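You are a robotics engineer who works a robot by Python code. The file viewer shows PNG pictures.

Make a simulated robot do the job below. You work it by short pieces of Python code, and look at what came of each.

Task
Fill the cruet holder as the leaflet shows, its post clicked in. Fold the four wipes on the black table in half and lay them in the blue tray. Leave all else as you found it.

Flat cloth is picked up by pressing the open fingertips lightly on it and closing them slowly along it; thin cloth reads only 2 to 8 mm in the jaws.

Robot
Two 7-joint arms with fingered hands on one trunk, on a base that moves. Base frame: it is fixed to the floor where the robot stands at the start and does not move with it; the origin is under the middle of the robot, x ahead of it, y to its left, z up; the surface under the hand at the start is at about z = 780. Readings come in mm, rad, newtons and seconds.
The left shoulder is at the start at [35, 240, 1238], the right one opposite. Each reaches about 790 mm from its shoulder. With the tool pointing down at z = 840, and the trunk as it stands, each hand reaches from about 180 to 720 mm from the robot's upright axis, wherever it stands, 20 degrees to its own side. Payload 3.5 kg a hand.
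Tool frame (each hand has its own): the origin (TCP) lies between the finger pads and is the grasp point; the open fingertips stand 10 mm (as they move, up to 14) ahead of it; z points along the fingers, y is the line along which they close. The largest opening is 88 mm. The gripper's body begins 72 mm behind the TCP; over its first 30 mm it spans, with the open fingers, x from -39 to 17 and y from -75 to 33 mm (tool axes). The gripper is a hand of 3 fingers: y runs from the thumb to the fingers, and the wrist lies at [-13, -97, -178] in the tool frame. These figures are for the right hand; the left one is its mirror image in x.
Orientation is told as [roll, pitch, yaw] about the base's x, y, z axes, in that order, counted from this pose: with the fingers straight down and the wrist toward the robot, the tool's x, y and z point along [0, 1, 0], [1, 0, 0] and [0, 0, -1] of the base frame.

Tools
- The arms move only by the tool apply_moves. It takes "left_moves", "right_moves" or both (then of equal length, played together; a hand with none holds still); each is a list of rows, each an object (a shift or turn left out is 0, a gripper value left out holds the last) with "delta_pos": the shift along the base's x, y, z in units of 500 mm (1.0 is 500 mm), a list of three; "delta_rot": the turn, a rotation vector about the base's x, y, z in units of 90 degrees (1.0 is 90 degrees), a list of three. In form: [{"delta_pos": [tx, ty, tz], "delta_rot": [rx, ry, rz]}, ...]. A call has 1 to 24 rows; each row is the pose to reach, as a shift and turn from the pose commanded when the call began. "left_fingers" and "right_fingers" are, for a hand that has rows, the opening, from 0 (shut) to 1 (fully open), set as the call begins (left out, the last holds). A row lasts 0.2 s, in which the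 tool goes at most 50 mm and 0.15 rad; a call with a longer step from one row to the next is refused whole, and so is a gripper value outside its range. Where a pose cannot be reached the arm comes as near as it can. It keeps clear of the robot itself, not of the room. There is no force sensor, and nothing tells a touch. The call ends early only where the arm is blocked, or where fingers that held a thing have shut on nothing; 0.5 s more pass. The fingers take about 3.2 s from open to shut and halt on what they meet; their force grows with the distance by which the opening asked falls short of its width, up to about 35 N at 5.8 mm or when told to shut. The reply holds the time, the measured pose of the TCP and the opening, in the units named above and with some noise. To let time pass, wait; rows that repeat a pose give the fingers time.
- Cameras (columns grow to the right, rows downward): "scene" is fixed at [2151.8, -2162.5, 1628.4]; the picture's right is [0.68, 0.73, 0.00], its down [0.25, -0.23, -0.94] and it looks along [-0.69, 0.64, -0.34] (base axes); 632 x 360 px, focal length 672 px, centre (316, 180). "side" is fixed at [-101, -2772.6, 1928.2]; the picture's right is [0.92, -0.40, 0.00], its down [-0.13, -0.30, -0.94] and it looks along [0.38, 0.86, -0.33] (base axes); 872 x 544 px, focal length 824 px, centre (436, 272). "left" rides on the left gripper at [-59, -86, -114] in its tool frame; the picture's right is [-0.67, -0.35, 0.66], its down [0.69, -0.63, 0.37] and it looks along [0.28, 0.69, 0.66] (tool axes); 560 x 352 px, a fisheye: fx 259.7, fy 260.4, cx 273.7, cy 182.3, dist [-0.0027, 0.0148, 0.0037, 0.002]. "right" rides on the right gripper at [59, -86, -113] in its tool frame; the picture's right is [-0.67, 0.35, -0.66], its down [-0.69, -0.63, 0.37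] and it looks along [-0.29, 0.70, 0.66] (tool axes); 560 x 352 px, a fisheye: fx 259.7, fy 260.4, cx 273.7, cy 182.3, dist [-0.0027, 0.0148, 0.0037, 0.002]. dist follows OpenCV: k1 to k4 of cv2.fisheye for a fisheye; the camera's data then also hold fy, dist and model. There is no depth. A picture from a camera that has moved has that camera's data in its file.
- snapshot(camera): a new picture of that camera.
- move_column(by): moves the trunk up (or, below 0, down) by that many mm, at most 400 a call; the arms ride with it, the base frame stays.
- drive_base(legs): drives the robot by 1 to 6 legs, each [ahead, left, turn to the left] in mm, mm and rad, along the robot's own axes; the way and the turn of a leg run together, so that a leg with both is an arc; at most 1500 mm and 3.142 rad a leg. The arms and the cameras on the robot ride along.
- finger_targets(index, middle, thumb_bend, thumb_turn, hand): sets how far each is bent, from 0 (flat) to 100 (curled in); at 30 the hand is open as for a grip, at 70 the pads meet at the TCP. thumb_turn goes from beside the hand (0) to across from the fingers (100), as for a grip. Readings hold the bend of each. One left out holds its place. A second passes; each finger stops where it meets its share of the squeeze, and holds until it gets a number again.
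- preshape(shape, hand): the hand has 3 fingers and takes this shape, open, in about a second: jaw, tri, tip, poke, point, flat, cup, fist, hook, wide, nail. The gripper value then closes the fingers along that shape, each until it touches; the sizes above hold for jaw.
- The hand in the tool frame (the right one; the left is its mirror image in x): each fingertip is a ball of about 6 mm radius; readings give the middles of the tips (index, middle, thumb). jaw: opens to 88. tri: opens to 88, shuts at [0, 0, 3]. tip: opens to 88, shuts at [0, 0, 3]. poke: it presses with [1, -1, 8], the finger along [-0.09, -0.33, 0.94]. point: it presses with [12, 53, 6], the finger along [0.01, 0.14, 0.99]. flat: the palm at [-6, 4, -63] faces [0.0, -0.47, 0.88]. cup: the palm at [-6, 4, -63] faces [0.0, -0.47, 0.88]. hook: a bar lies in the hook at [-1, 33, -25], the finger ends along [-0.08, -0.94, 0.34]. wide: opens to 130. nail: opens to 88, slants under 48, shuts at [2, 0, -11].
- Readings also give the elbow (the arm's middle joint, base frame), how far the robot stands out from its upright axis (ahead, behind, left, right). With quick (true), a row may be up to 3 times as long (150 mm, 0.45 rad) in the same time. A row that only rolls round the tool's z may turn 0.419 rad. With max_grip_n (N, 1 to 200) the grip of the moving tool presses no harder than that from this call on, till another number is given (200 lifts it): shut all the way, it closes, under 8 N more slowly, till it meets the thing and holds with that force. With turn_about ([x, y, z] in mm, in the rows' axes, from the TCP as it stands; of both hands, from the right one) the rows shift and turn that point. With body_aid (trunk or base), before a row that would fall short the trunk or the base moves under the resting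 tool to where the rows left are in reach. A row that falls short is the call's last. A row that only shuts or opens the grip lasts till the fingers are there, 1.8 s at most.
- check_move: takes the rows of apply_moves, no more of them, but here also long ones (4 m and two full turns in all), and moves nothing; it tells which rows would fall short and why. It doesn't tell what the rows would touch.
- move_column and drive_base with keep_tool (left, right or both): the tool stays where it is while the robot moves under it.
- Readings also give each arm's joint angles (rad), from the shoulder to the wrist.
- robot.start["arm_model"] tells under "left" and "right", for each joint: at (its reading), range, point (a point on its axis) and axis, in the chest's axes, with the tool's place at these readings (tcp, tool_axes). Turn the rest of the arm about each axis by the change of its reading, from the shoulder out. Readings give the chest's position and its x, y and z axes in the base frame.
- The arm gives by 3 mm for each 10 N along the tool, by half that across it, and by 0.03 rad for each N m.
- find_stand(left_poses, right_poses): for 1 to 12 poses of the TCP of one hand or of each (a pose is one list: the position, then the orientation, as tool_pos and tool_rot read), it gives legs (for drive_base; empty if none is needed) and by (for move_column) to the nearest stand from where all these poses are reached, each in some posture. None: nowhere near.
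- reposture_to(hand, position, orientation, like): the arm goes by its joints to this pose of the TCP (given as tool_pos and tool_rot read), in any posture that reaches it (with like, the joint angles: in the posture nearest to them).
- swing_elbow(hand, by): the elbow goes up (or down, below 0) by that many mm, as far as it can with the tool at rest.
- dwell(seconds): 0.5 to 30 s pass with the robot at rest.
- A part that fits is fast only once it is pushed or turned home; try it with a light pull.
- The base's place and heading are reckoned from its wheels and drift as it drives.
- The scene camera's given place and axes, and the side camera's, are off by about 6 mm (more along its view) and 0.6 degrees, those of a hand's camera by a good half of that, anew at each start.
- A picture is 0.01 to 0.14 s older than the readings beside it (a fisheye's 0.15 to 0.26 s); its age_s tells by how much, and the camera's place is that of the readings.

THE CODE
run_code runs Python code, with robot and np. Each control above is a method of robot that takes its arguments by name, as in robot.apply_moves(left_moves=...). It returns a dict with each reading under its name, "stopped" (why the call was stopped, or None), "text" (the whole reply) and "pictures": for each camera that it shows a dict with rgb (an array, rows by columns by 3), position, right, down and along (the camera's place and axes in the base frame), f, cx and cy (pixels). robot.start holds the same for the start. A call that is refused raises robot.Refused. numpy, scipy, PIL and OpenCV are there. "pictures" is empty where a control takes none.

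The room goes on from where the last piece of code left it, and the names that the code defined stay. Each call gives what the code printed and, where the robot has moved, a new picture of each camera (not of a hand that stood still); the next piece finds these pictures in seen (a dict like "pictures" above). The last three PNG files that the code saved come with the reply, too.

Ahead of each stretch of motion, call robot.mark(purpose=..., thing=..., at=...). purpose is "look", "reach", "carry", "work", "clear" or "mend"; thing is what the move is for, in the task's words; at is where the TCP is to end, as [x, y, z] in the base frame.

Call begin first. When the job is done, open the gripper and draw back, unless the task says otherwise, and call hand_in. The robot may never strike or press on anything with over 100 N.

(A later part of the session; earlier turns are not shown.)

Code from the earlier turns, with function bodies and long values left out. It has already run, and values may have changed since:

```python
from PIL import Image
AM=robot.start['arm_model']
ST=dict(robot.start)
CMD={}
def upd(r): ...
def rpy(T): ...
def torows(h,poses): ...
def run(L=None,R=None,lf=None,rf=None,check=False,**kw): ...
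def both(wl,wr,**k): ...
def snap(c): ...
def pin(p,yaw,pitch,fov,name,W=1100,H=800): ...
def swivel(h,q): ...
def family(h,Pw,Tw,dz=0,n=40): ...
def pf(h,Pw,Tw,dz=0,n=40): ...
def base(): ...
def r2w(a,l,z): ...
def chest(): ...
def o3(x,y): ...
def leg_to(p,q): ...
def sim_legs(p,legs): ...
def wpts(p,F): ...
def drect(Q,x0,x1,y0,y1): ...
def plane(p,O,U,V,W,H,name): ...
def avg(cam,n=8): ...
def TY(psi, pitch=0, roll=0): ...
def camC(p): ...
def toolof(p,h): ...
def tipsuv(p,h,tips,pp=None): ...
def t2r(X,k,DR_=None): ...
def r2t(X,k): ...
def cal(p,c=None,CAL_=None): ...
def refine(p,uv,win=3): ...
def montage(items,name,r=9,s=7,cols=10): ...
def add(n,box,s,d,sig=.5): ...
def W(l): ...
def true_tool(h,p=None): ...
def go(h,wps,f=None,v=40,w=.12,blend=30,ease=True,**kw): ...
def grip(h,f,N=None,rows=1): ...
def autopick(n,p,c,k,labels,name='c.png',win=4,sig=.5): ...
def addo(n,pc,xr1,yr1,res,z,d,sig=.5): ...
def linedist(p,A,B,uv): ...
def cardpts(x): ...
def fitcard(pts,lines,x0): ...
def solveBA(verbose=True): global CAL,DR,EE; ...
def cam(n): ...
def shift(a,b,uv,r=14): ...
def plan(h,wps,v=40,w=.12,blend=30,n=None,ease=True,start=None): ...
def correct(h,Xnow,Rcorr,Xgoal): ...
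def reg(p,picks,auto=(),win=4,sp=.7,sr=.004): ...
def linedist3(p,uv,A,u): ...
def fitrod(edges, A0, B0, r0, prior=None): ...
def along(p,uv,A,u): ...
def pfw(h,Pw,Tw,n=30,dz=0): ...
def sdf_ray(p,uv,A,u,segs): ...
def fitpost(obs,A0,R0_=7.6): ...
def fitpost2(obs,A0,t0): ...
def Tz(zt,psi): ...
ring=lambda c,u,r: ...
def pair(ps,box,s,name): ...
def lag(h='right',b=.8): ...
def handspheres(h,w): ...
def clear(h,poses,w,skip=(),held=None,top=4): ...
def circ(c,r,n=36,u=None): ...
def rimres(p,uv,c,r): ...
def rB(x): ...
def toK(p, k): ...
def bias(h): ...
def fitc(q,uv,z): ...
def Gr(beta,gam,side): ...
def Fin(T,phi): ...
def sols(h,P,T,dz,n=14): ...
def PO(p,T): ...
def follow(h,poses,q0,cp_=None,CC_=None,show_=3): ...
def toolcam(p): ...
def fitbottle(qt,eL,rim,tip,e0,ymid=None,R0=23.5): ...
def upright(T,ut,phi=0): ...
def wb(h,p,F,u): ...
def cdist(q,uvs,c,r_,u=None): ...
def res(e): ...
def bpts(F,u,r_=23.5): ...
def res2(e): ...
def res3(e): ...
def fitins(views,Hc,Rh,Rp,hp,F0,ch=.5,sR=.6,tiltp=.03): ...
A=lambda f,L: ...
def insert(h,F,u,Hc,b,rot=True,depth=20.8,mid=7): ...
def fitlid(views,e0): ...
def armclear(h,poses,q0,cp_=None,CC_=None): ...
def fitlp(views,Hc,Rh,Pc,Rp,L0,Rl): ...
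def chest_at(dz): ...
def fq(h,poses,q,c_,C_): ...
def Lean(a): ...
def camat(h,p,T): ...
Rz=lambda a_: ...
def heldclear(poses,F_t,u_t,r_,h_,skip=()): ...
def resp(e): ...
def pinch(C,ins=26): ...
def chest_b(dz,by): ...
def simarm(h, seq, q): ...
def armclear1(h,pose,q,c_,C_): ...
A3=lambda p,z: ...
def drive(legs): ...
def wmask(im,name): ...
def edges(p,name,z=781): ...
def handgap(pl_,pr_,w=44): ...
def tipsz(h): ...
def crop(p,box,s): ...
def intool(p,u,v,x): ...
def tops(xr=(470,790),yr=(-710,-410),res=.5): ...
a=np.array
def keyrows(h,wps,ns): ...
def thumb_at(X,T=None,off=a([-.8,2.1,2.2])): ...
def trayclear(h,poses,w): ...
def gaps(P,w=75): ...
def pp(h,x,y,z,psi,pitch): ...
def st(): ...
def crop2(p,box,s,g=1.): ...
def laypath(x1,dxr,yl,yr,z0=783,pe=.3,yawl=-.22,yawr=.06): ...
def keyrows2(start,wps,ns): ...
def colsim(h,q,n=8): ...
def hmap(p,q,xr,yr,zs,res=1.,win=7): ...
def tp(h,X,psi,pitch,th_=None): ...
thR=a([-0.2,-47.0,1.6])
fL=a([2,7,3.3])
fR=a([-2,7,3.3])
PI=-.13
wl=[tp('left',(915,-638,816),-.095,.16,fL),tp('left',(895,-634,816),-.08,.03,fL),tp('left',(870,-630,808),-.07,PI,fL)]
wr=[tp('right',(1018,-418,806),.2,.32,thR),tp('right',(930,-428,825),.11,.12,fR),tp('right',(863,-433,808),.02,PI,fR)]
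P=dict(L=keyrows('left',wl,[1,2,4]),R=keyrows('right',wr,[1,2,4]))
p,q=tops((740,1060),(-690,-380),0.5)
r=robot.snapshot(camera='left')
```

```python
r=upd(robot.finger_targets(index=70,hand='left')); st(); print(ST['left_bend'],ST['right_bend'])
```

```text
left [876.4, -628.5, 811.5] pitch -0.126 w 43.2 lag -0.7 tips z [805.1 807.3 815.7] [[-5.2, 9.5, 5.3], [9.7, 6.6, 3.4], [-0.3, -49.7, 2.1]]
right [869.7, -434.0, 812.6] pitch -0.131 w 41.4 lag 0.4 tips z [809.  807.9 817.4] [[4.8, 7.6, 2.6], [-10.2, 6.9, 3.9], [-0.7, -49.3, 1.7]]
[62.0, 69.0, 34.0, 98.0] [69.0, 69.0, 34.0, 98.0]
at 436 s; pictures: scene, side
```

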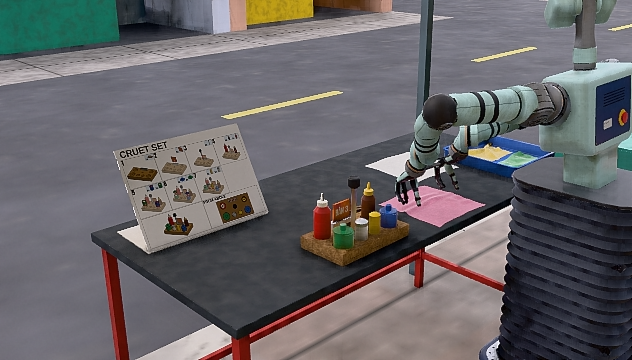

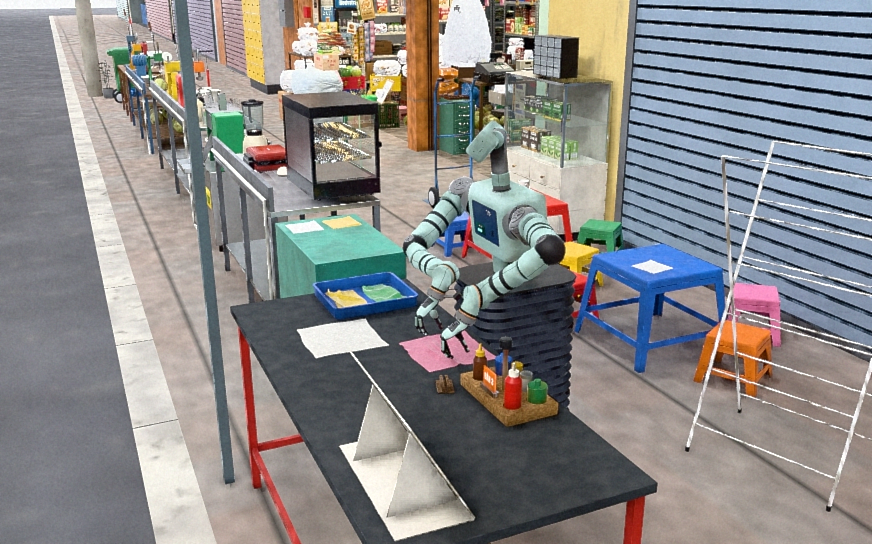

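```python
OL=CMD['left'][0]-a(ST['left_tool_pos']); OR=CMD['right'][0]-a(ST['right_tool_pos']); print(OL,OR)
fL=a([2.2,8,4.4]); fR=a([-2.7,7.3,3.3]); PI=-.145
wl=[tp('left',(876,-630,792),-.07,PI,fL),tp('left',(876,-630,785.7),-.07,PI,fL)]
wr=[tp('right',(868,-432,792),.02,PI,fR),tp('right',(868,-432,785.4),.02,PI,fR)]
P=dict(L=keyrows('left',wl,[1,3]),R=keyrows('right',wr,[1,3]))
robot.mark(purpose='reach',thing='pink wipe',at=[float(v) for v in P['R'][-1][0]])
run(**P); st()
wl=[tp('left',(900,-629.3,785.7),-.07,PI,fL)]
wr=[tp('right',(892,-431.3,785.4),.02,PI,fR)]
P=dict(L=keyrows('left',wl,[5]),R=keyrows('right',wr,[5]))
robot.mark(purpose='work',thing='pink wipe',at=[float(v) for v in P['R'][-1][0]])
run(**P); st()
p,q=tops((740,1060),(-690,-380),0.5)
Image.fromarray(np.concatenate([crop2(p,(170,110,400,340),3,.8),crop2(q,(150,110,380,340),3,.8)],1)).save('raw.png')
```

```text
[ 0.98  0.55 -0.82] [-0.19  0.54  0.38]
left [883.5, -628.1, 792.7] pitch -0.14 w 43.2 lag 1.5 tips z [786.1 788.4 797.6] [[-5.2, 9.5, 5.3], [9.7, 6.6, 3.4], [-0.3, -49.7, 2.1]]
right [874.7, -434.8, 791.2] pitch -0.14 w 41.2 lag 1.5 tips z [787.6 786.4 796.4] [[4.8, 7.6, 2.6], [-10.2, 6.9, 3.9], [-0.7, -49.3, 1.7]]
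left [905.7, -626.5, 793.7] pitch -0.134 w 47.4 lag 2.5 tips z [785.8 789.4 798.3] [[-5.3, 13.7, 6.1], [9.7, 6.6, 3.4], [-0.3, -49.7, 2.1]]
right [896.0, -433.6, 793.2] pitch -0.133 w 46.7 lag 3.5 tips z [786.4 788.4 798.1] [[4.4, 13.1, 5.1], [-10.2, 6.9, 3.9], [-0.7, -49.3, 1.7]]
at 439 s; pictures: scene, right, left, side, h.png, raw.png
```

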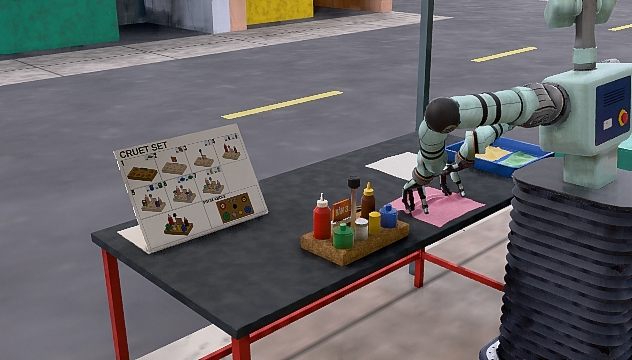

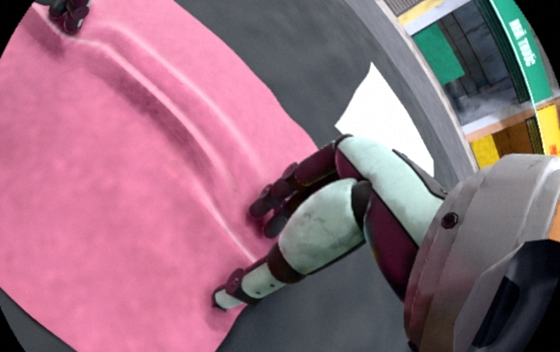

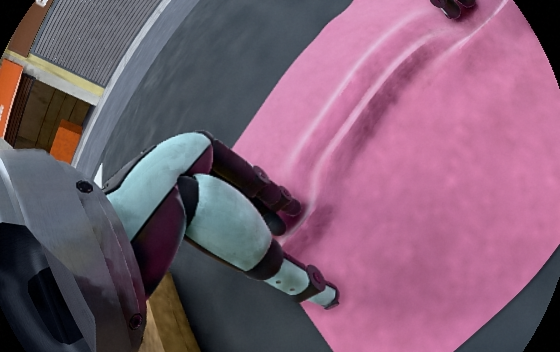

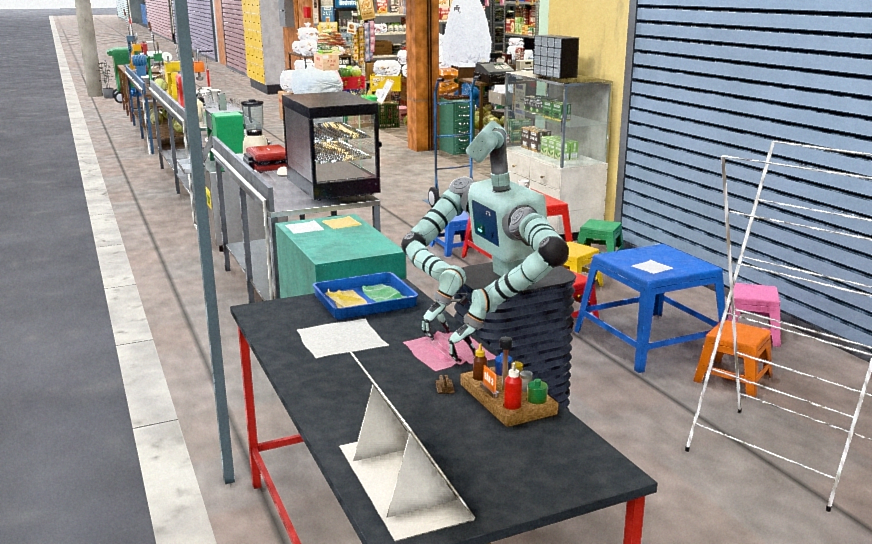

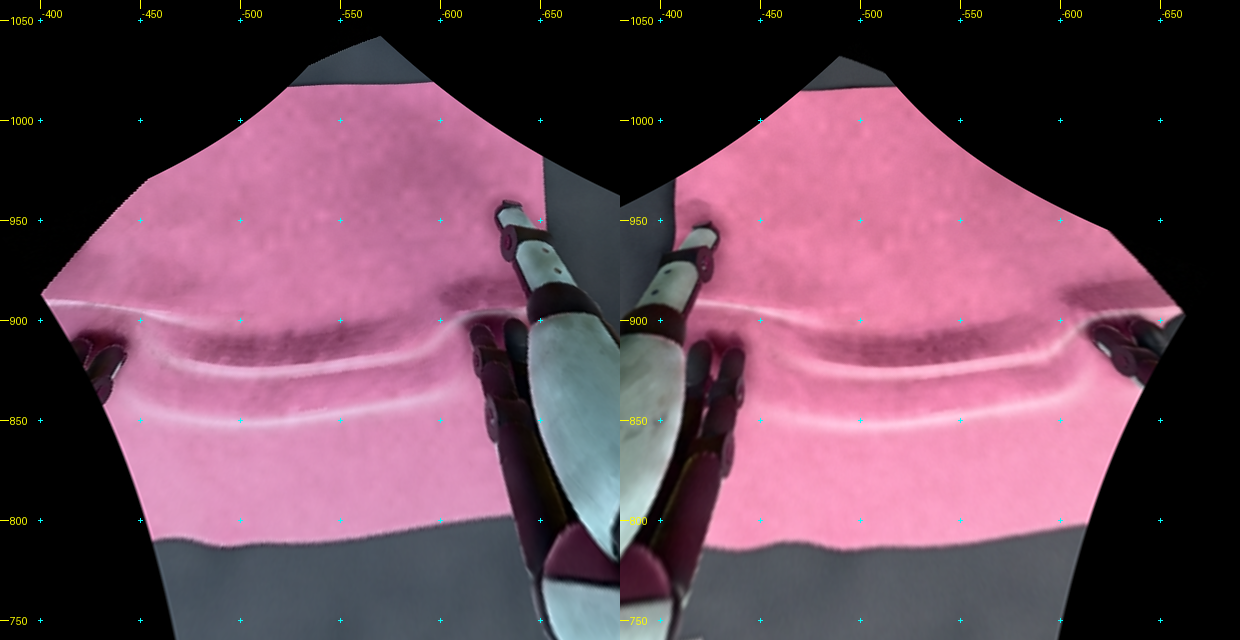

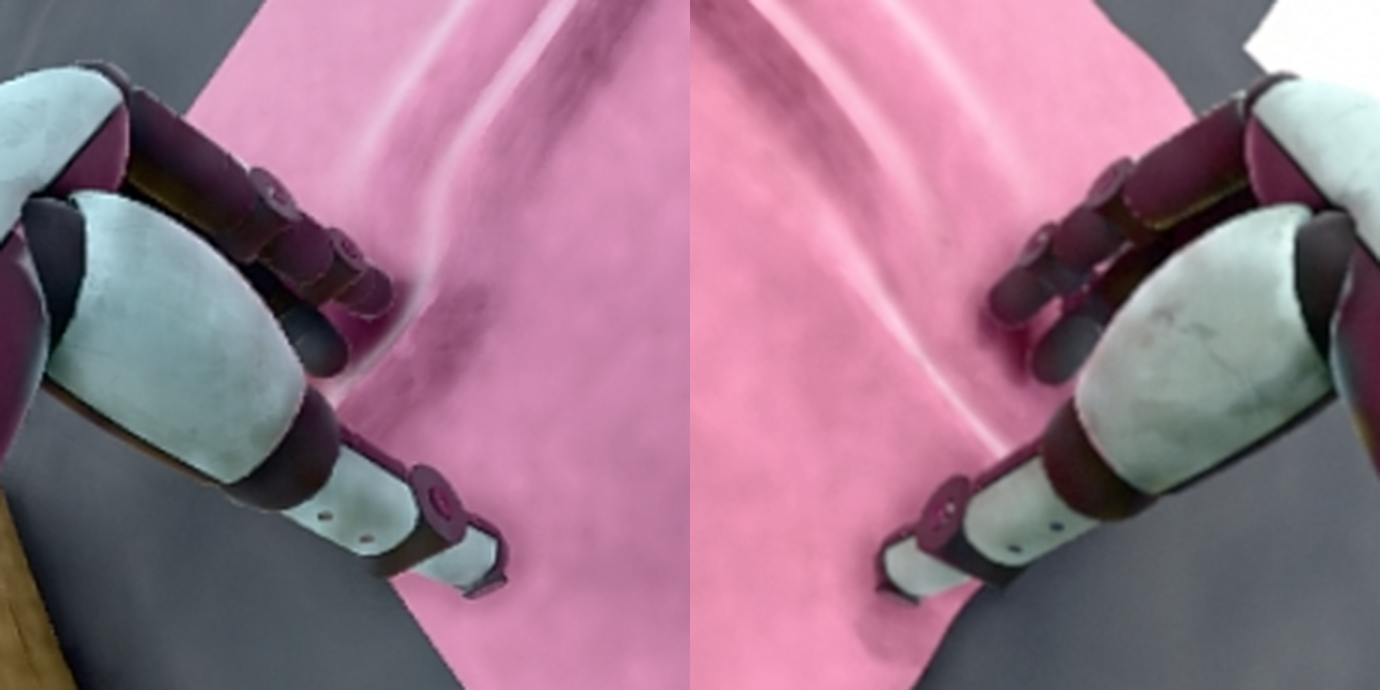

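```python
upd(robot.finger_targets(thumb_bend=50,hand='left')); upd(robot.finger_targets(thumb_bend=50,hand='right')); st(); print(ST['left_bend'],ST['right_bend'])
print(tipsz('left').round(1),tipsz('right').round(1))
p,q=avg('left',3),avg('right',3)
Image.fromarray(np.concatenate([crop2(p,(170,110,400,340),3,.8),crop2(q,(150,110,380,340),3,.8)],1)).save('raw.png')
```

```text
left [905.6, -626.5, 793.8] pitch -0.134 w 26.9 lag 2.6 tips z [785.9 789.5 795.3] [[-5.3, 13.7, 6.1], [9.7, 6.6, 3.4], [-3.8, -28.7, 2.4]]
right [895.9, -433.7, 793.2] pitch -0.134 w 27.1 lag 3.5 tips z [787.  788.4 795.1] [[4.8, 12.3, 4.6], [-10.2, 6.9, 3.9], [3.4, -30.5, 2.2]]
[58.0, 69.0, 55.0, 98.0] [62.0, 69.0, 55.0, 98.0]
[[ 893.1 -620.7  785.9]
 [ 899.1 -635.9  789.5]
 [ 934.5 -623.8  795.3]] [[ 884.6 -439.1  787. ]
 [ 889.1 -423.8  788.4]
 [ 926.6 -435.6  795.1]]
at 441 s; pictures: scene, right, left, side, raw.png
```

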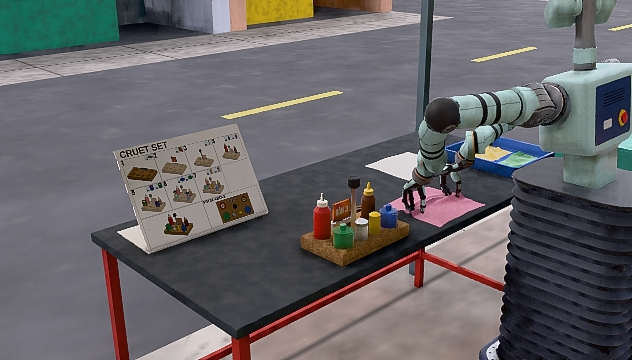

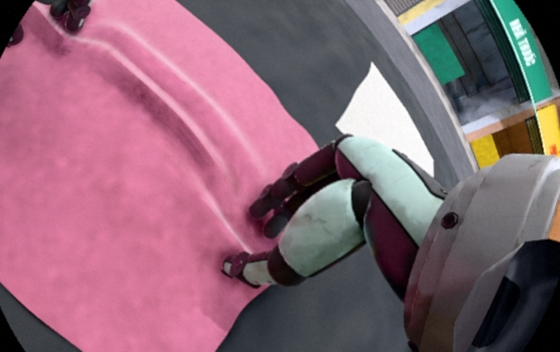

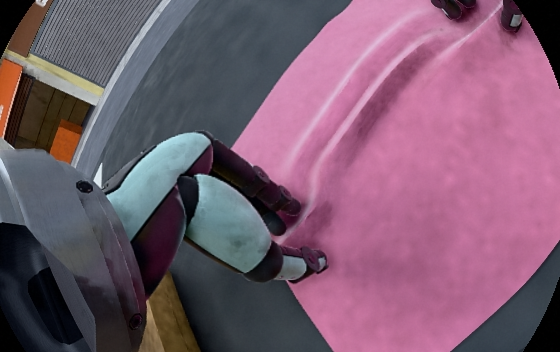

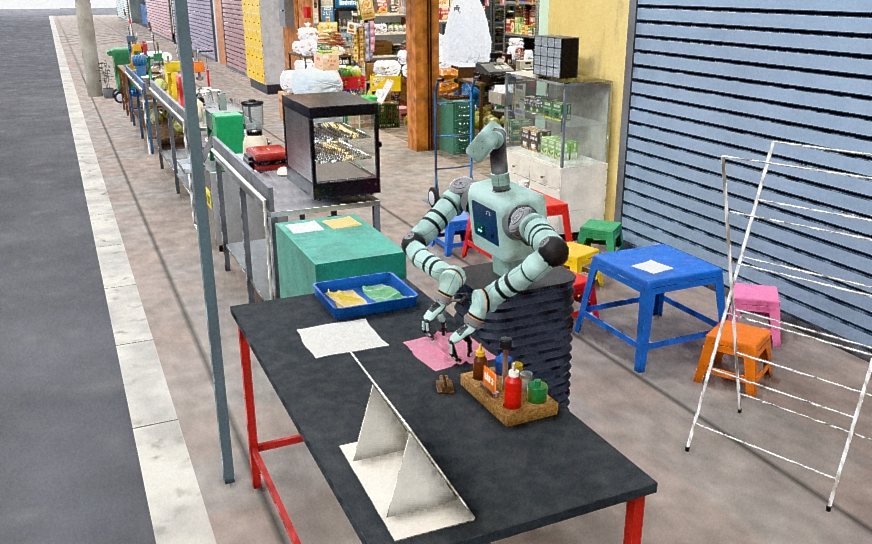

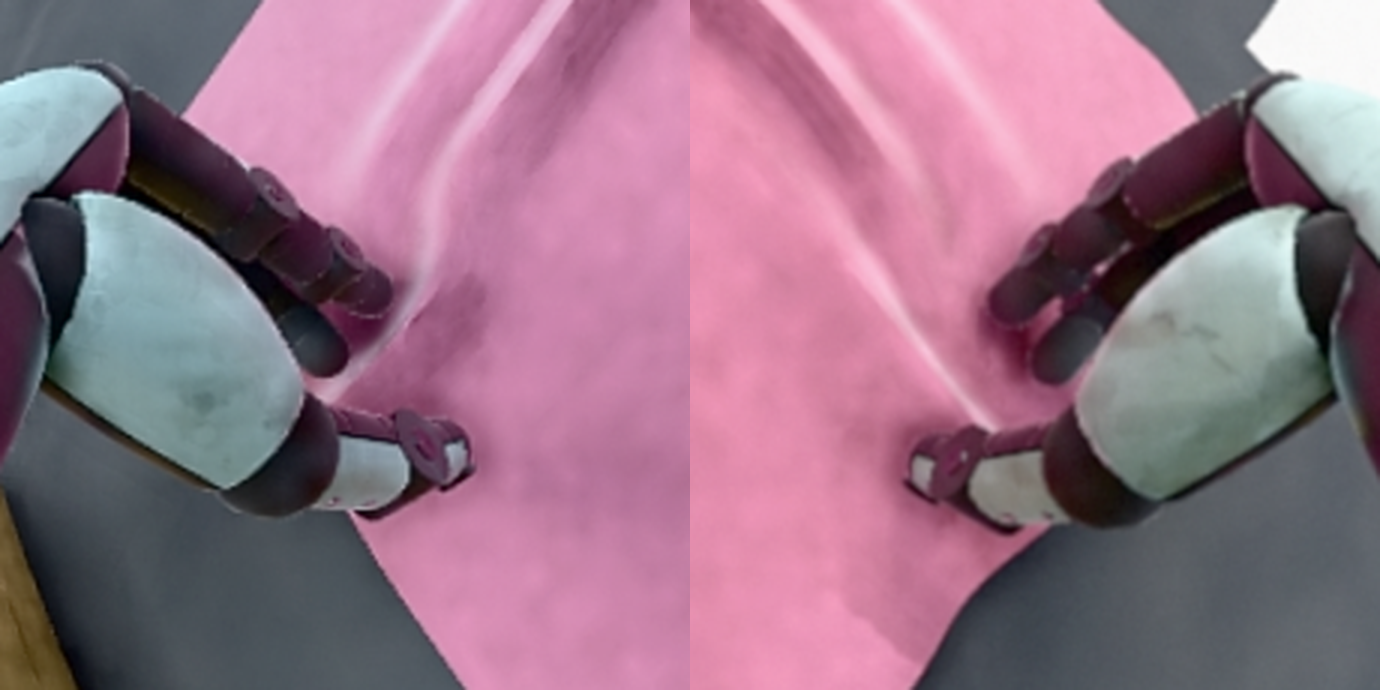

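```python
tL=a(ST['left_fingertips'][2]); tR=a(ST['right_fingertips'][2])
wl=[tp('left',(935.5,-624.5,784.1),-.07,.10,tL)]; wr=[tp('right',(927.8,-435.2,784.1),.02,.08,tR)]
P=dict(L=keyrows('left',wl,[4]),R=keyrows('right',wr,[4])); print(gaps(P,40),[x[0].round(1) for x in (CMD['left'],wl[0],CMD['right'],wr[0])])
robot.mark(purpose='work',thing='pink wipe',at=[float(v) for v in P['R'][-1][0]])
run(**P); st(); print(tipsz('left').round(1),tipsz('right').round(1))
p,q=avg('left',3),avg('right',3)
Image.fromarray(np.concatenate([crop2(p,(170,110,400,340),3,.8),crop2(q,(150,110,380,340),3,.8)],1)).save('raw.png')
```

```text
[24, 25, 26, 26] [array([ 908.3, -626.8,  790.4]), array([ 908. , -626.7,  788.5]), array([ 898.7, -433.1,  790.1]), array([ 897.2, -432.8,  789.1])]
left [908.2, -626.4, 792.8] pitch 0.099 w 21.9 lag 3.4 tips z [788.5 790.1 788.1] [[-5.4, 8.6, 5.2], [9.7, 6.6, 3.4], [-2.4, -29.1, 1.8]]
right [898.9, -433.9, 792.1] pitch 0.079 w 20.7 lag 3.4 tips z [790.1 788.7 787.2] [[5.1, 7.3, 2.6], [-10.2, 6.9, 3.9], [3.1, -28.0, 2.7]]
[[ 899.4 -620.6  788.5]
 [ 900.9 -635.8  790.1]
 [ 937.1 -625.2  788.1]] [[ 891.7 -439.4  790.1]
 [ 891.2 -424.1  788.7]
 [ 926.7 -435.5  787.2]]
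at 442 s; pictures: scene, right, left, side, raw.png
```

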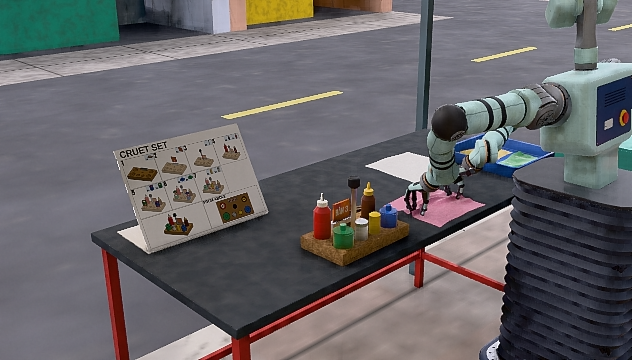

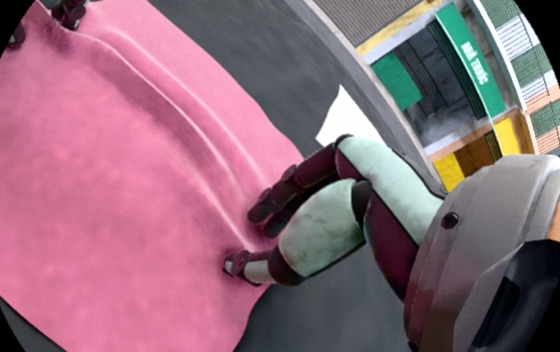

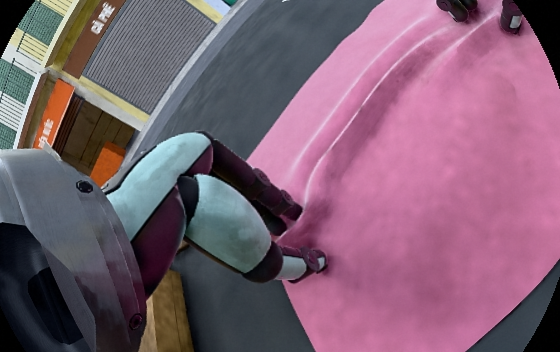

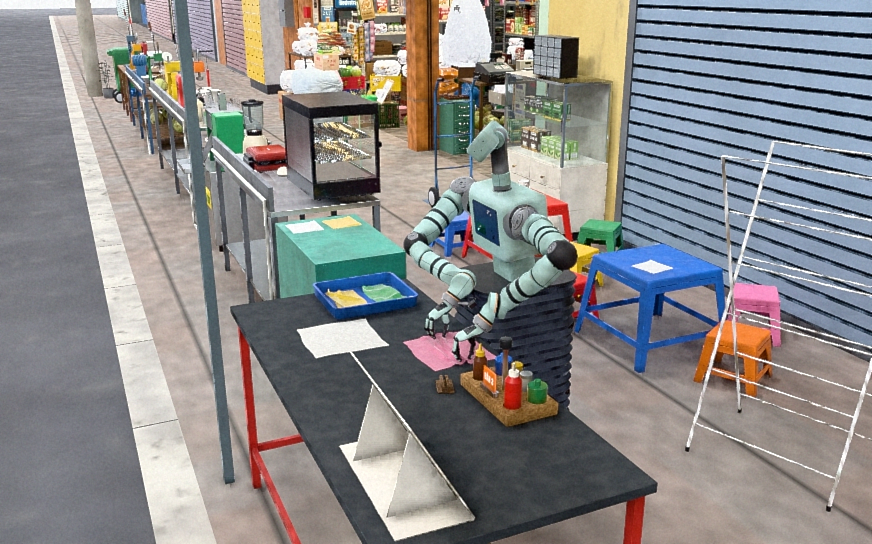

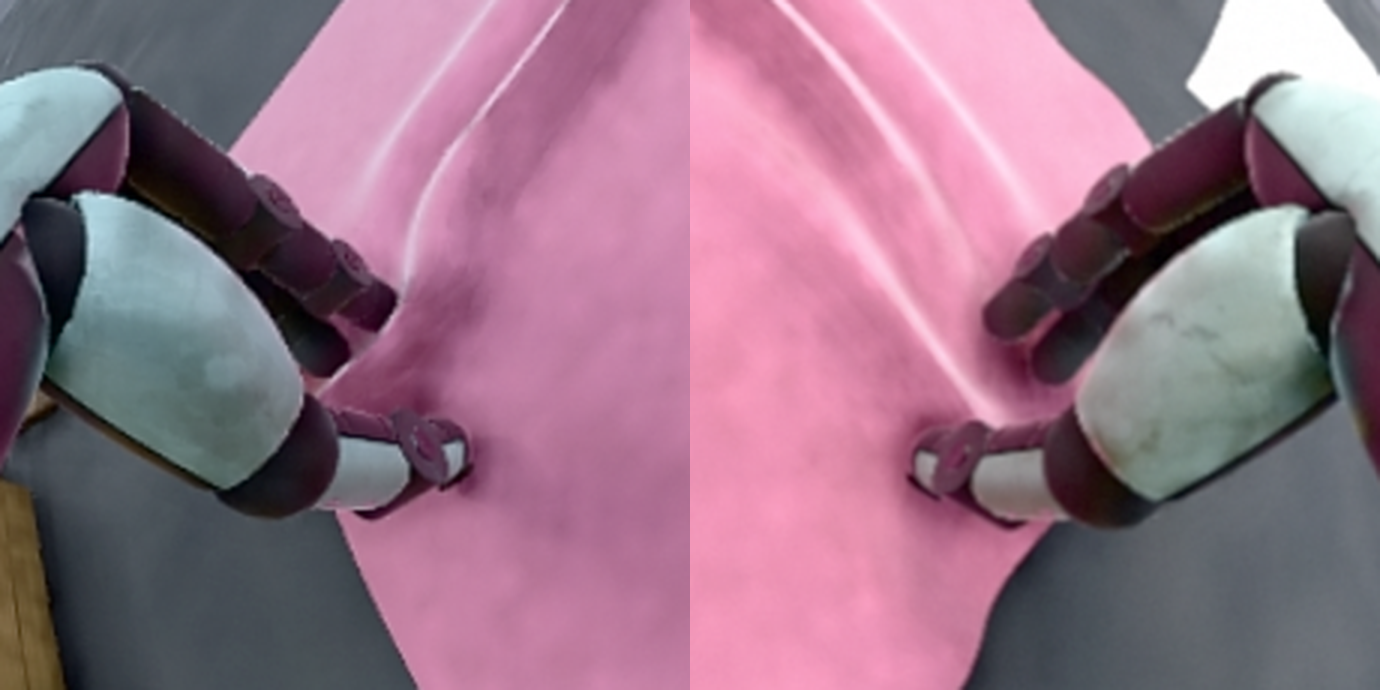

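```python
tL=a(ST['left_fingertips'][2]); tR=a(ST['right_fingertips'][2])
wl=[tp('left',(936.5,-625.2,785.9),-.07,.035,tL)]; wr=[tp('right',(926,-435.5,785.0),.02,.015,tR)]
P=dict(L=keyrows('left',wl,[2]),R=keyrows('right',wr,[2]))
run(**P); st()
upd(robot.finger_targets(thumb_bend=72,hand='left')); upd(robot.finger_targets(thumb_bend=72,hand='right')); st(); print(ST['left_bend'],ST['right_bend'])
p,q=avg('left',3),avg('right',3)
Image.fromarray(np.concatenate([crop2(p,(170,110,400,340),3,.8),crop2(q,(150,110,380,340),3,.8)],1)).save('raw.png')
```

```text
left [907.4, -626.1, 790.9] pitch 0.037 w 21.6 lag 2.2 tips z [786.  787.7 788. ] [[-5.4, 8.6, 5.2], [9.7, 6.6, 3.4], [-2.4, -29.1, 1.8]]
right [898.0, -434.4, 790.3] pitch 0.014 w 20.9 lag 2.2 tips z [787.8 786.5 787.5] [[5.1, 7.3, 2.6], [-10.2, 6.9, 3.9], [3.1, -29.4, 2.4]]
left [908.2, -625.7, 790.6] pitch 0.044 w 0.0 lag 1.9 tips z [785.8 787.5 788.6] [[-5.4, 8.6, 5.2], [9.7, 6.6, 3.4], [-3.6, -4.6, 1.8]]
right [900.6, -434.6, 791.4] pitch 0.012 w 3.5 lag 3.3 tips z [788.9 787.6 787.6] [[5.1, 7.3, 2.6], [-10.2, 6.9, 3.9], [4.1, -11.3, 3.7]]
[62.0, 69.0, 71.0, 99.0] [69.0, 69.0, 69.0, 99.0]
at 444 s; pictures: scene, right, left, side, raw.png
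```

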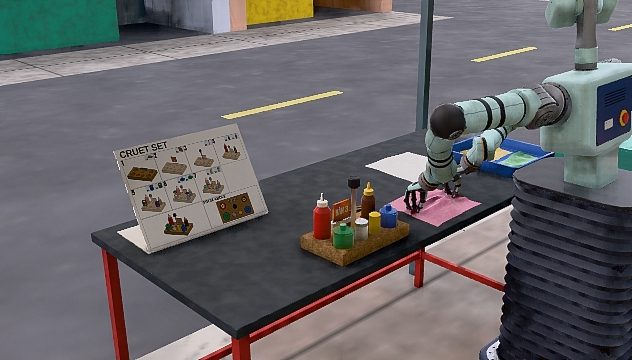

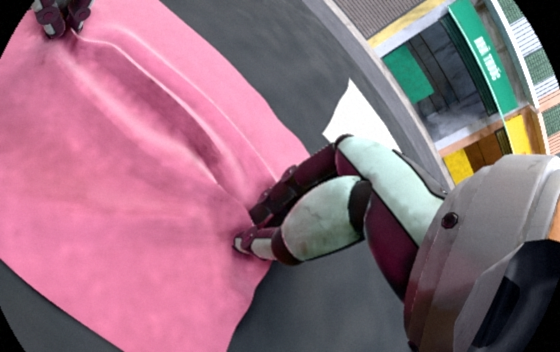

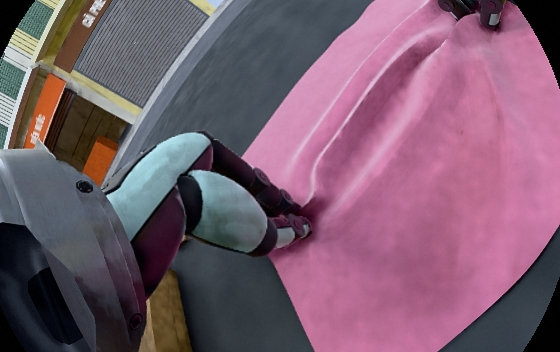

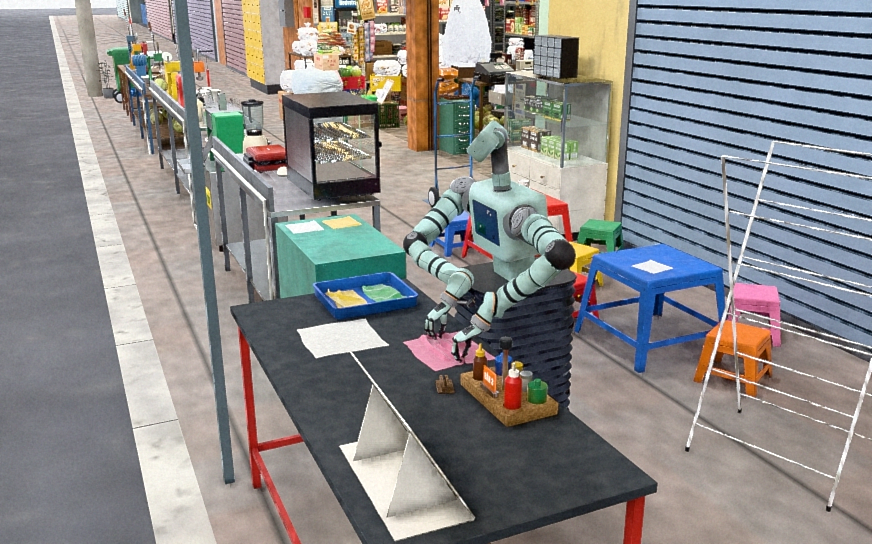

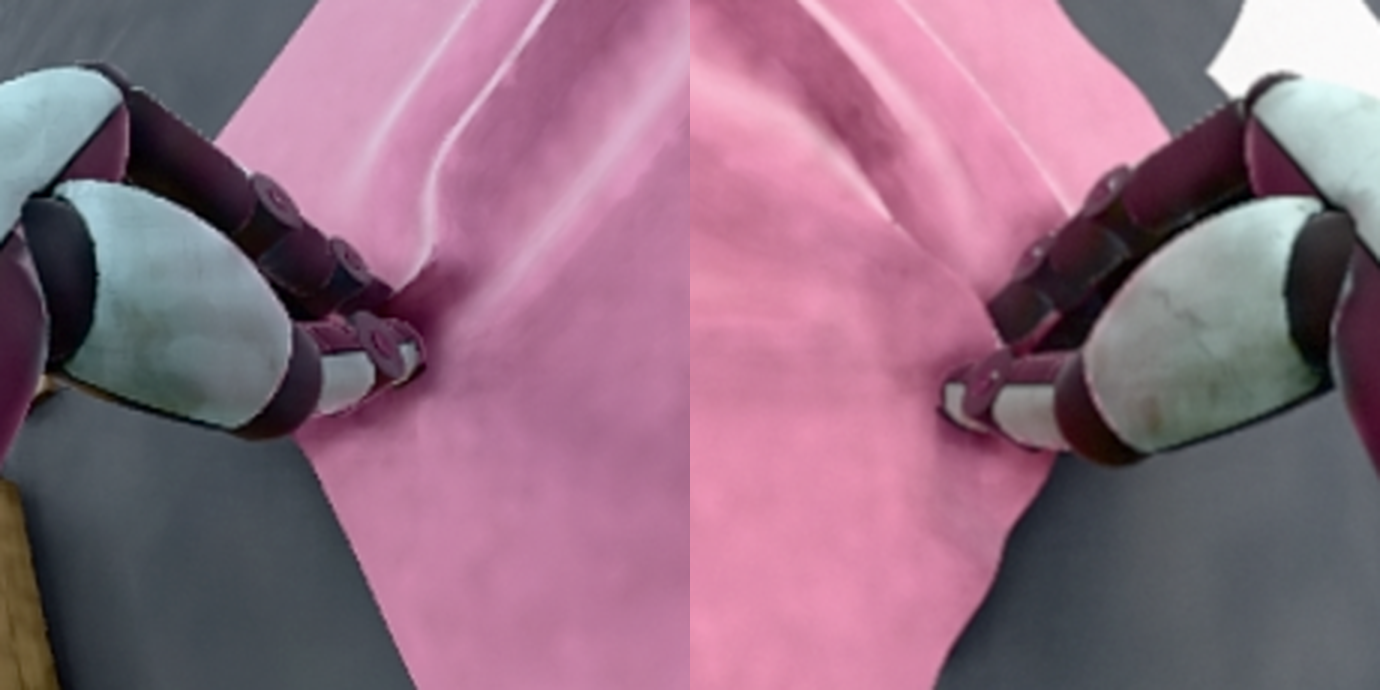

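```python
upd(robot.finger_targets(thumb_bend=76,index=72,middle=71,hand='right')); upd(robot.finger_targets(thumb_bend=74,index=72,middle=71,hand='left')); st(); print(ST['left_bend'],ST['right_bend'])
p,q=avg('left',3),avg('right',3)
Image.fromarray(np.concatenate([crop2(p,(200,140,360,300),4,.7),crop2(q,(180,140,340,300),4,.7)],1)).save('raw.png')
```

```text
left [907.7, -625.5, 790.5] pitch 0.042 w 0.0 lag 1.8 tips z [785.7 788.5 788.2] [[-5.4, 8.6, 5.2], [8.6, 6.0, 2.2], [-5.5, -4.8, 2.1]]
right [898.6, -434.6, 790.3] pitch 0.019 w 0.0 lag 2.2 tips z [788.4 787.8 787.7] [[6.7, 6.0, 2.0], [-9.2, 4.4, 2.6], [4.6, -6.3, 2.5]]
[63.0, 70.0, 72.0, 99.0] [70.0, 70.0, 71.0, 99.0]
at 446 s; pictures: scene, right, side, raw.png
```

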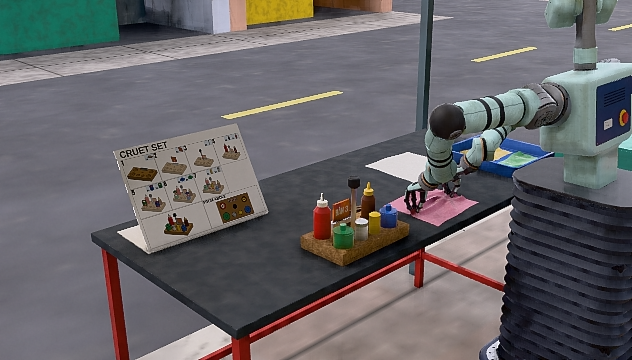

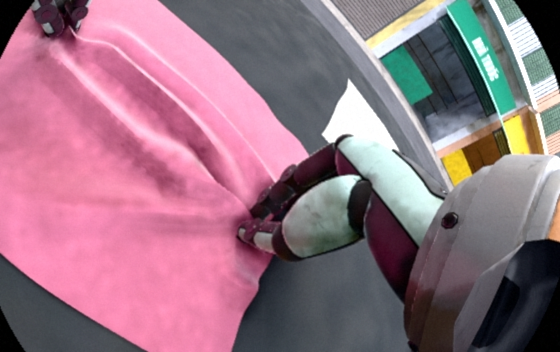

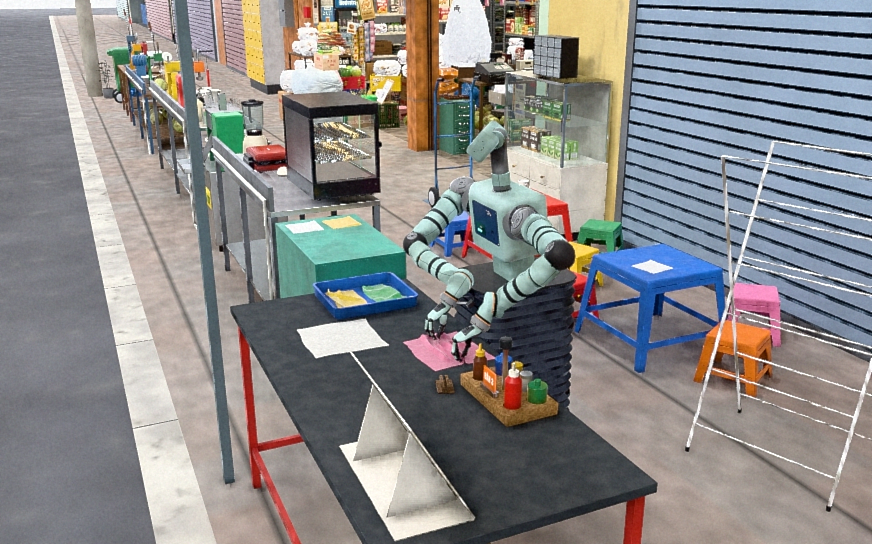

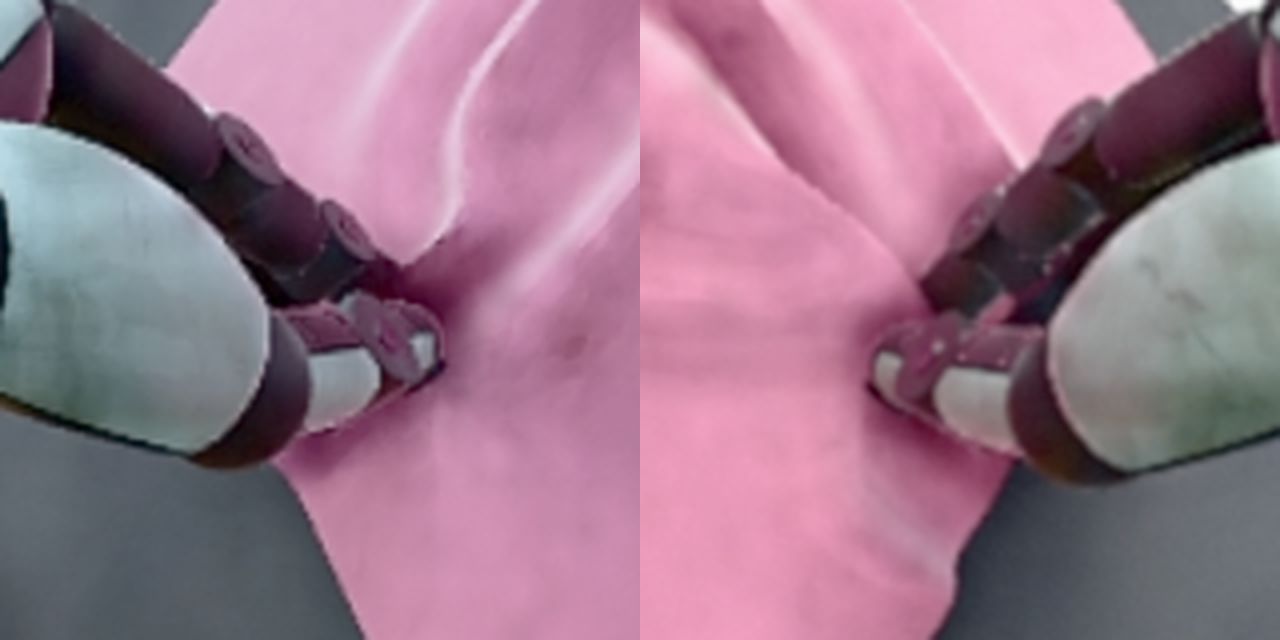

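```python
wl=[pp('left',907,-626.5,800,-.07,.035),pp('left',905,-627.5,836,-.07,.035)]; wr=[pp('right',898.5,-434.6,800,.02,.02),pp('right',898.5,-433.6,836,.02,.02)]
P=dict(L=keyrows('left',wl,[2,3]),R=keyrows('right',wr,[2,3]))
robot.mark(purpose='work',thing='pink wipe',at=[float(v) for v in P['R'][-1][0]])
run(**P); st()
```

```text
left [905.6, -626.8, 836.7] pitch 0.04 w 0.0 lag 0.7 tips z [832.4 834.2 833.8] [[-5.4, 9.2, 4.7], [9.9, 4.8, 2.7], [-4.6, -4.1, 2.7]]
right [898.5, -434.0, 835.6] pitch 0.018 w 0.0 lag -0.4 tips z [833.7 833.1 833. ] [[6.7, 6.0, 2.0], [-9.2, 4.4, 2.6], [4.6, -6.3, 2.5]]
at 448 s; pictures: scene, right, left, side
```

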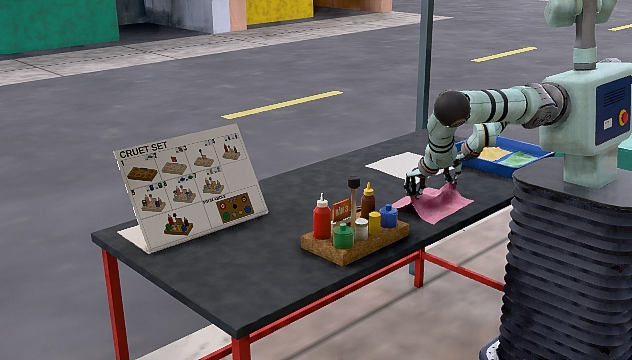

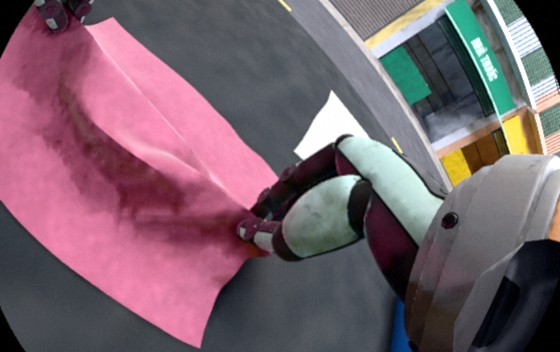

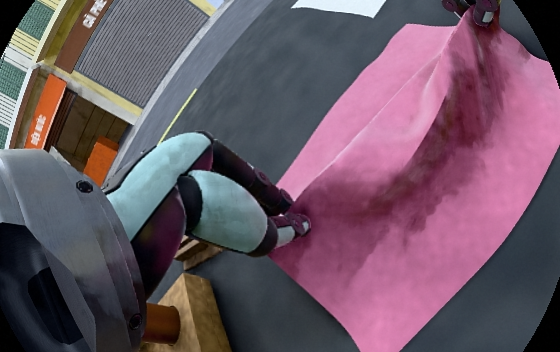

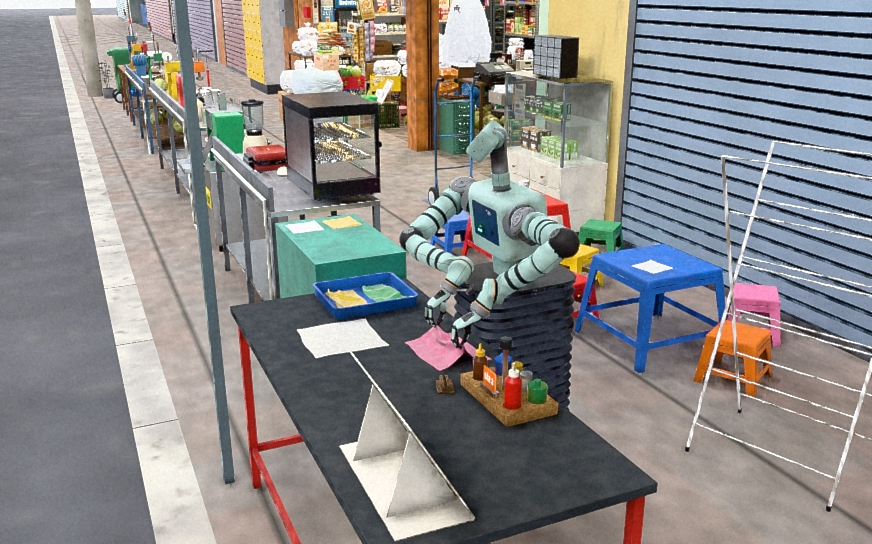

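```python
wl=[pp('left',902,-629,905,-.08,.06),pp('left',895,-610,955,-.10,.08)]; wr=[pp('right',898,-433,905,.02,.05),pp('right',893,-414,955,.02,.08)]
P=dict(L=keyrows('left',wl,[4,3]),R=keyrows('right',wr,[4,3])); print(gaps(P,20))
robot.mark(purpose='carry',thing='pink wipe',at=[float(v) for v in P['R'][-1][0]])
run(**P); st()
p,q,d,s_=avg('left',2),avg('right',2),avg('side',3),avg('scene',3)
Image.fromarray(np.concatenate([crop2(p,(0,0,560,352),2),crop2(q,(0,0,560,352),2)],0)).save('raw.png')
Image.fromarray(np.concatenate([crop2(d,(390,270,500,380),6),crop2(s_,(380,130,490,240),6)],1)).save('ds.png')
```

```text
[26, 27, 28, 28, 29, 30, 31]
left [894.5, -610.0, 955.1] pitch 0.082 w 0.0 lag 0.1 tips z [951.1 952.8 954.5] [[-4.9, 10.2, 4.9], [9.9, 4.8, 2.7], [-4.9, -3.3, 0.4]]
right [893.3, -414.4, 954.5] pitch 0.08 w 0.0 lag -0.5 tips z [952.5 952.2 951.5] [[6.2, 7.1, 2.6], [-9.2, 4.4, 2.6], [4.6, -6.3, 2.5]]
at 450 s; pictures: scene, right, left, side, raw.png, ds.png
```

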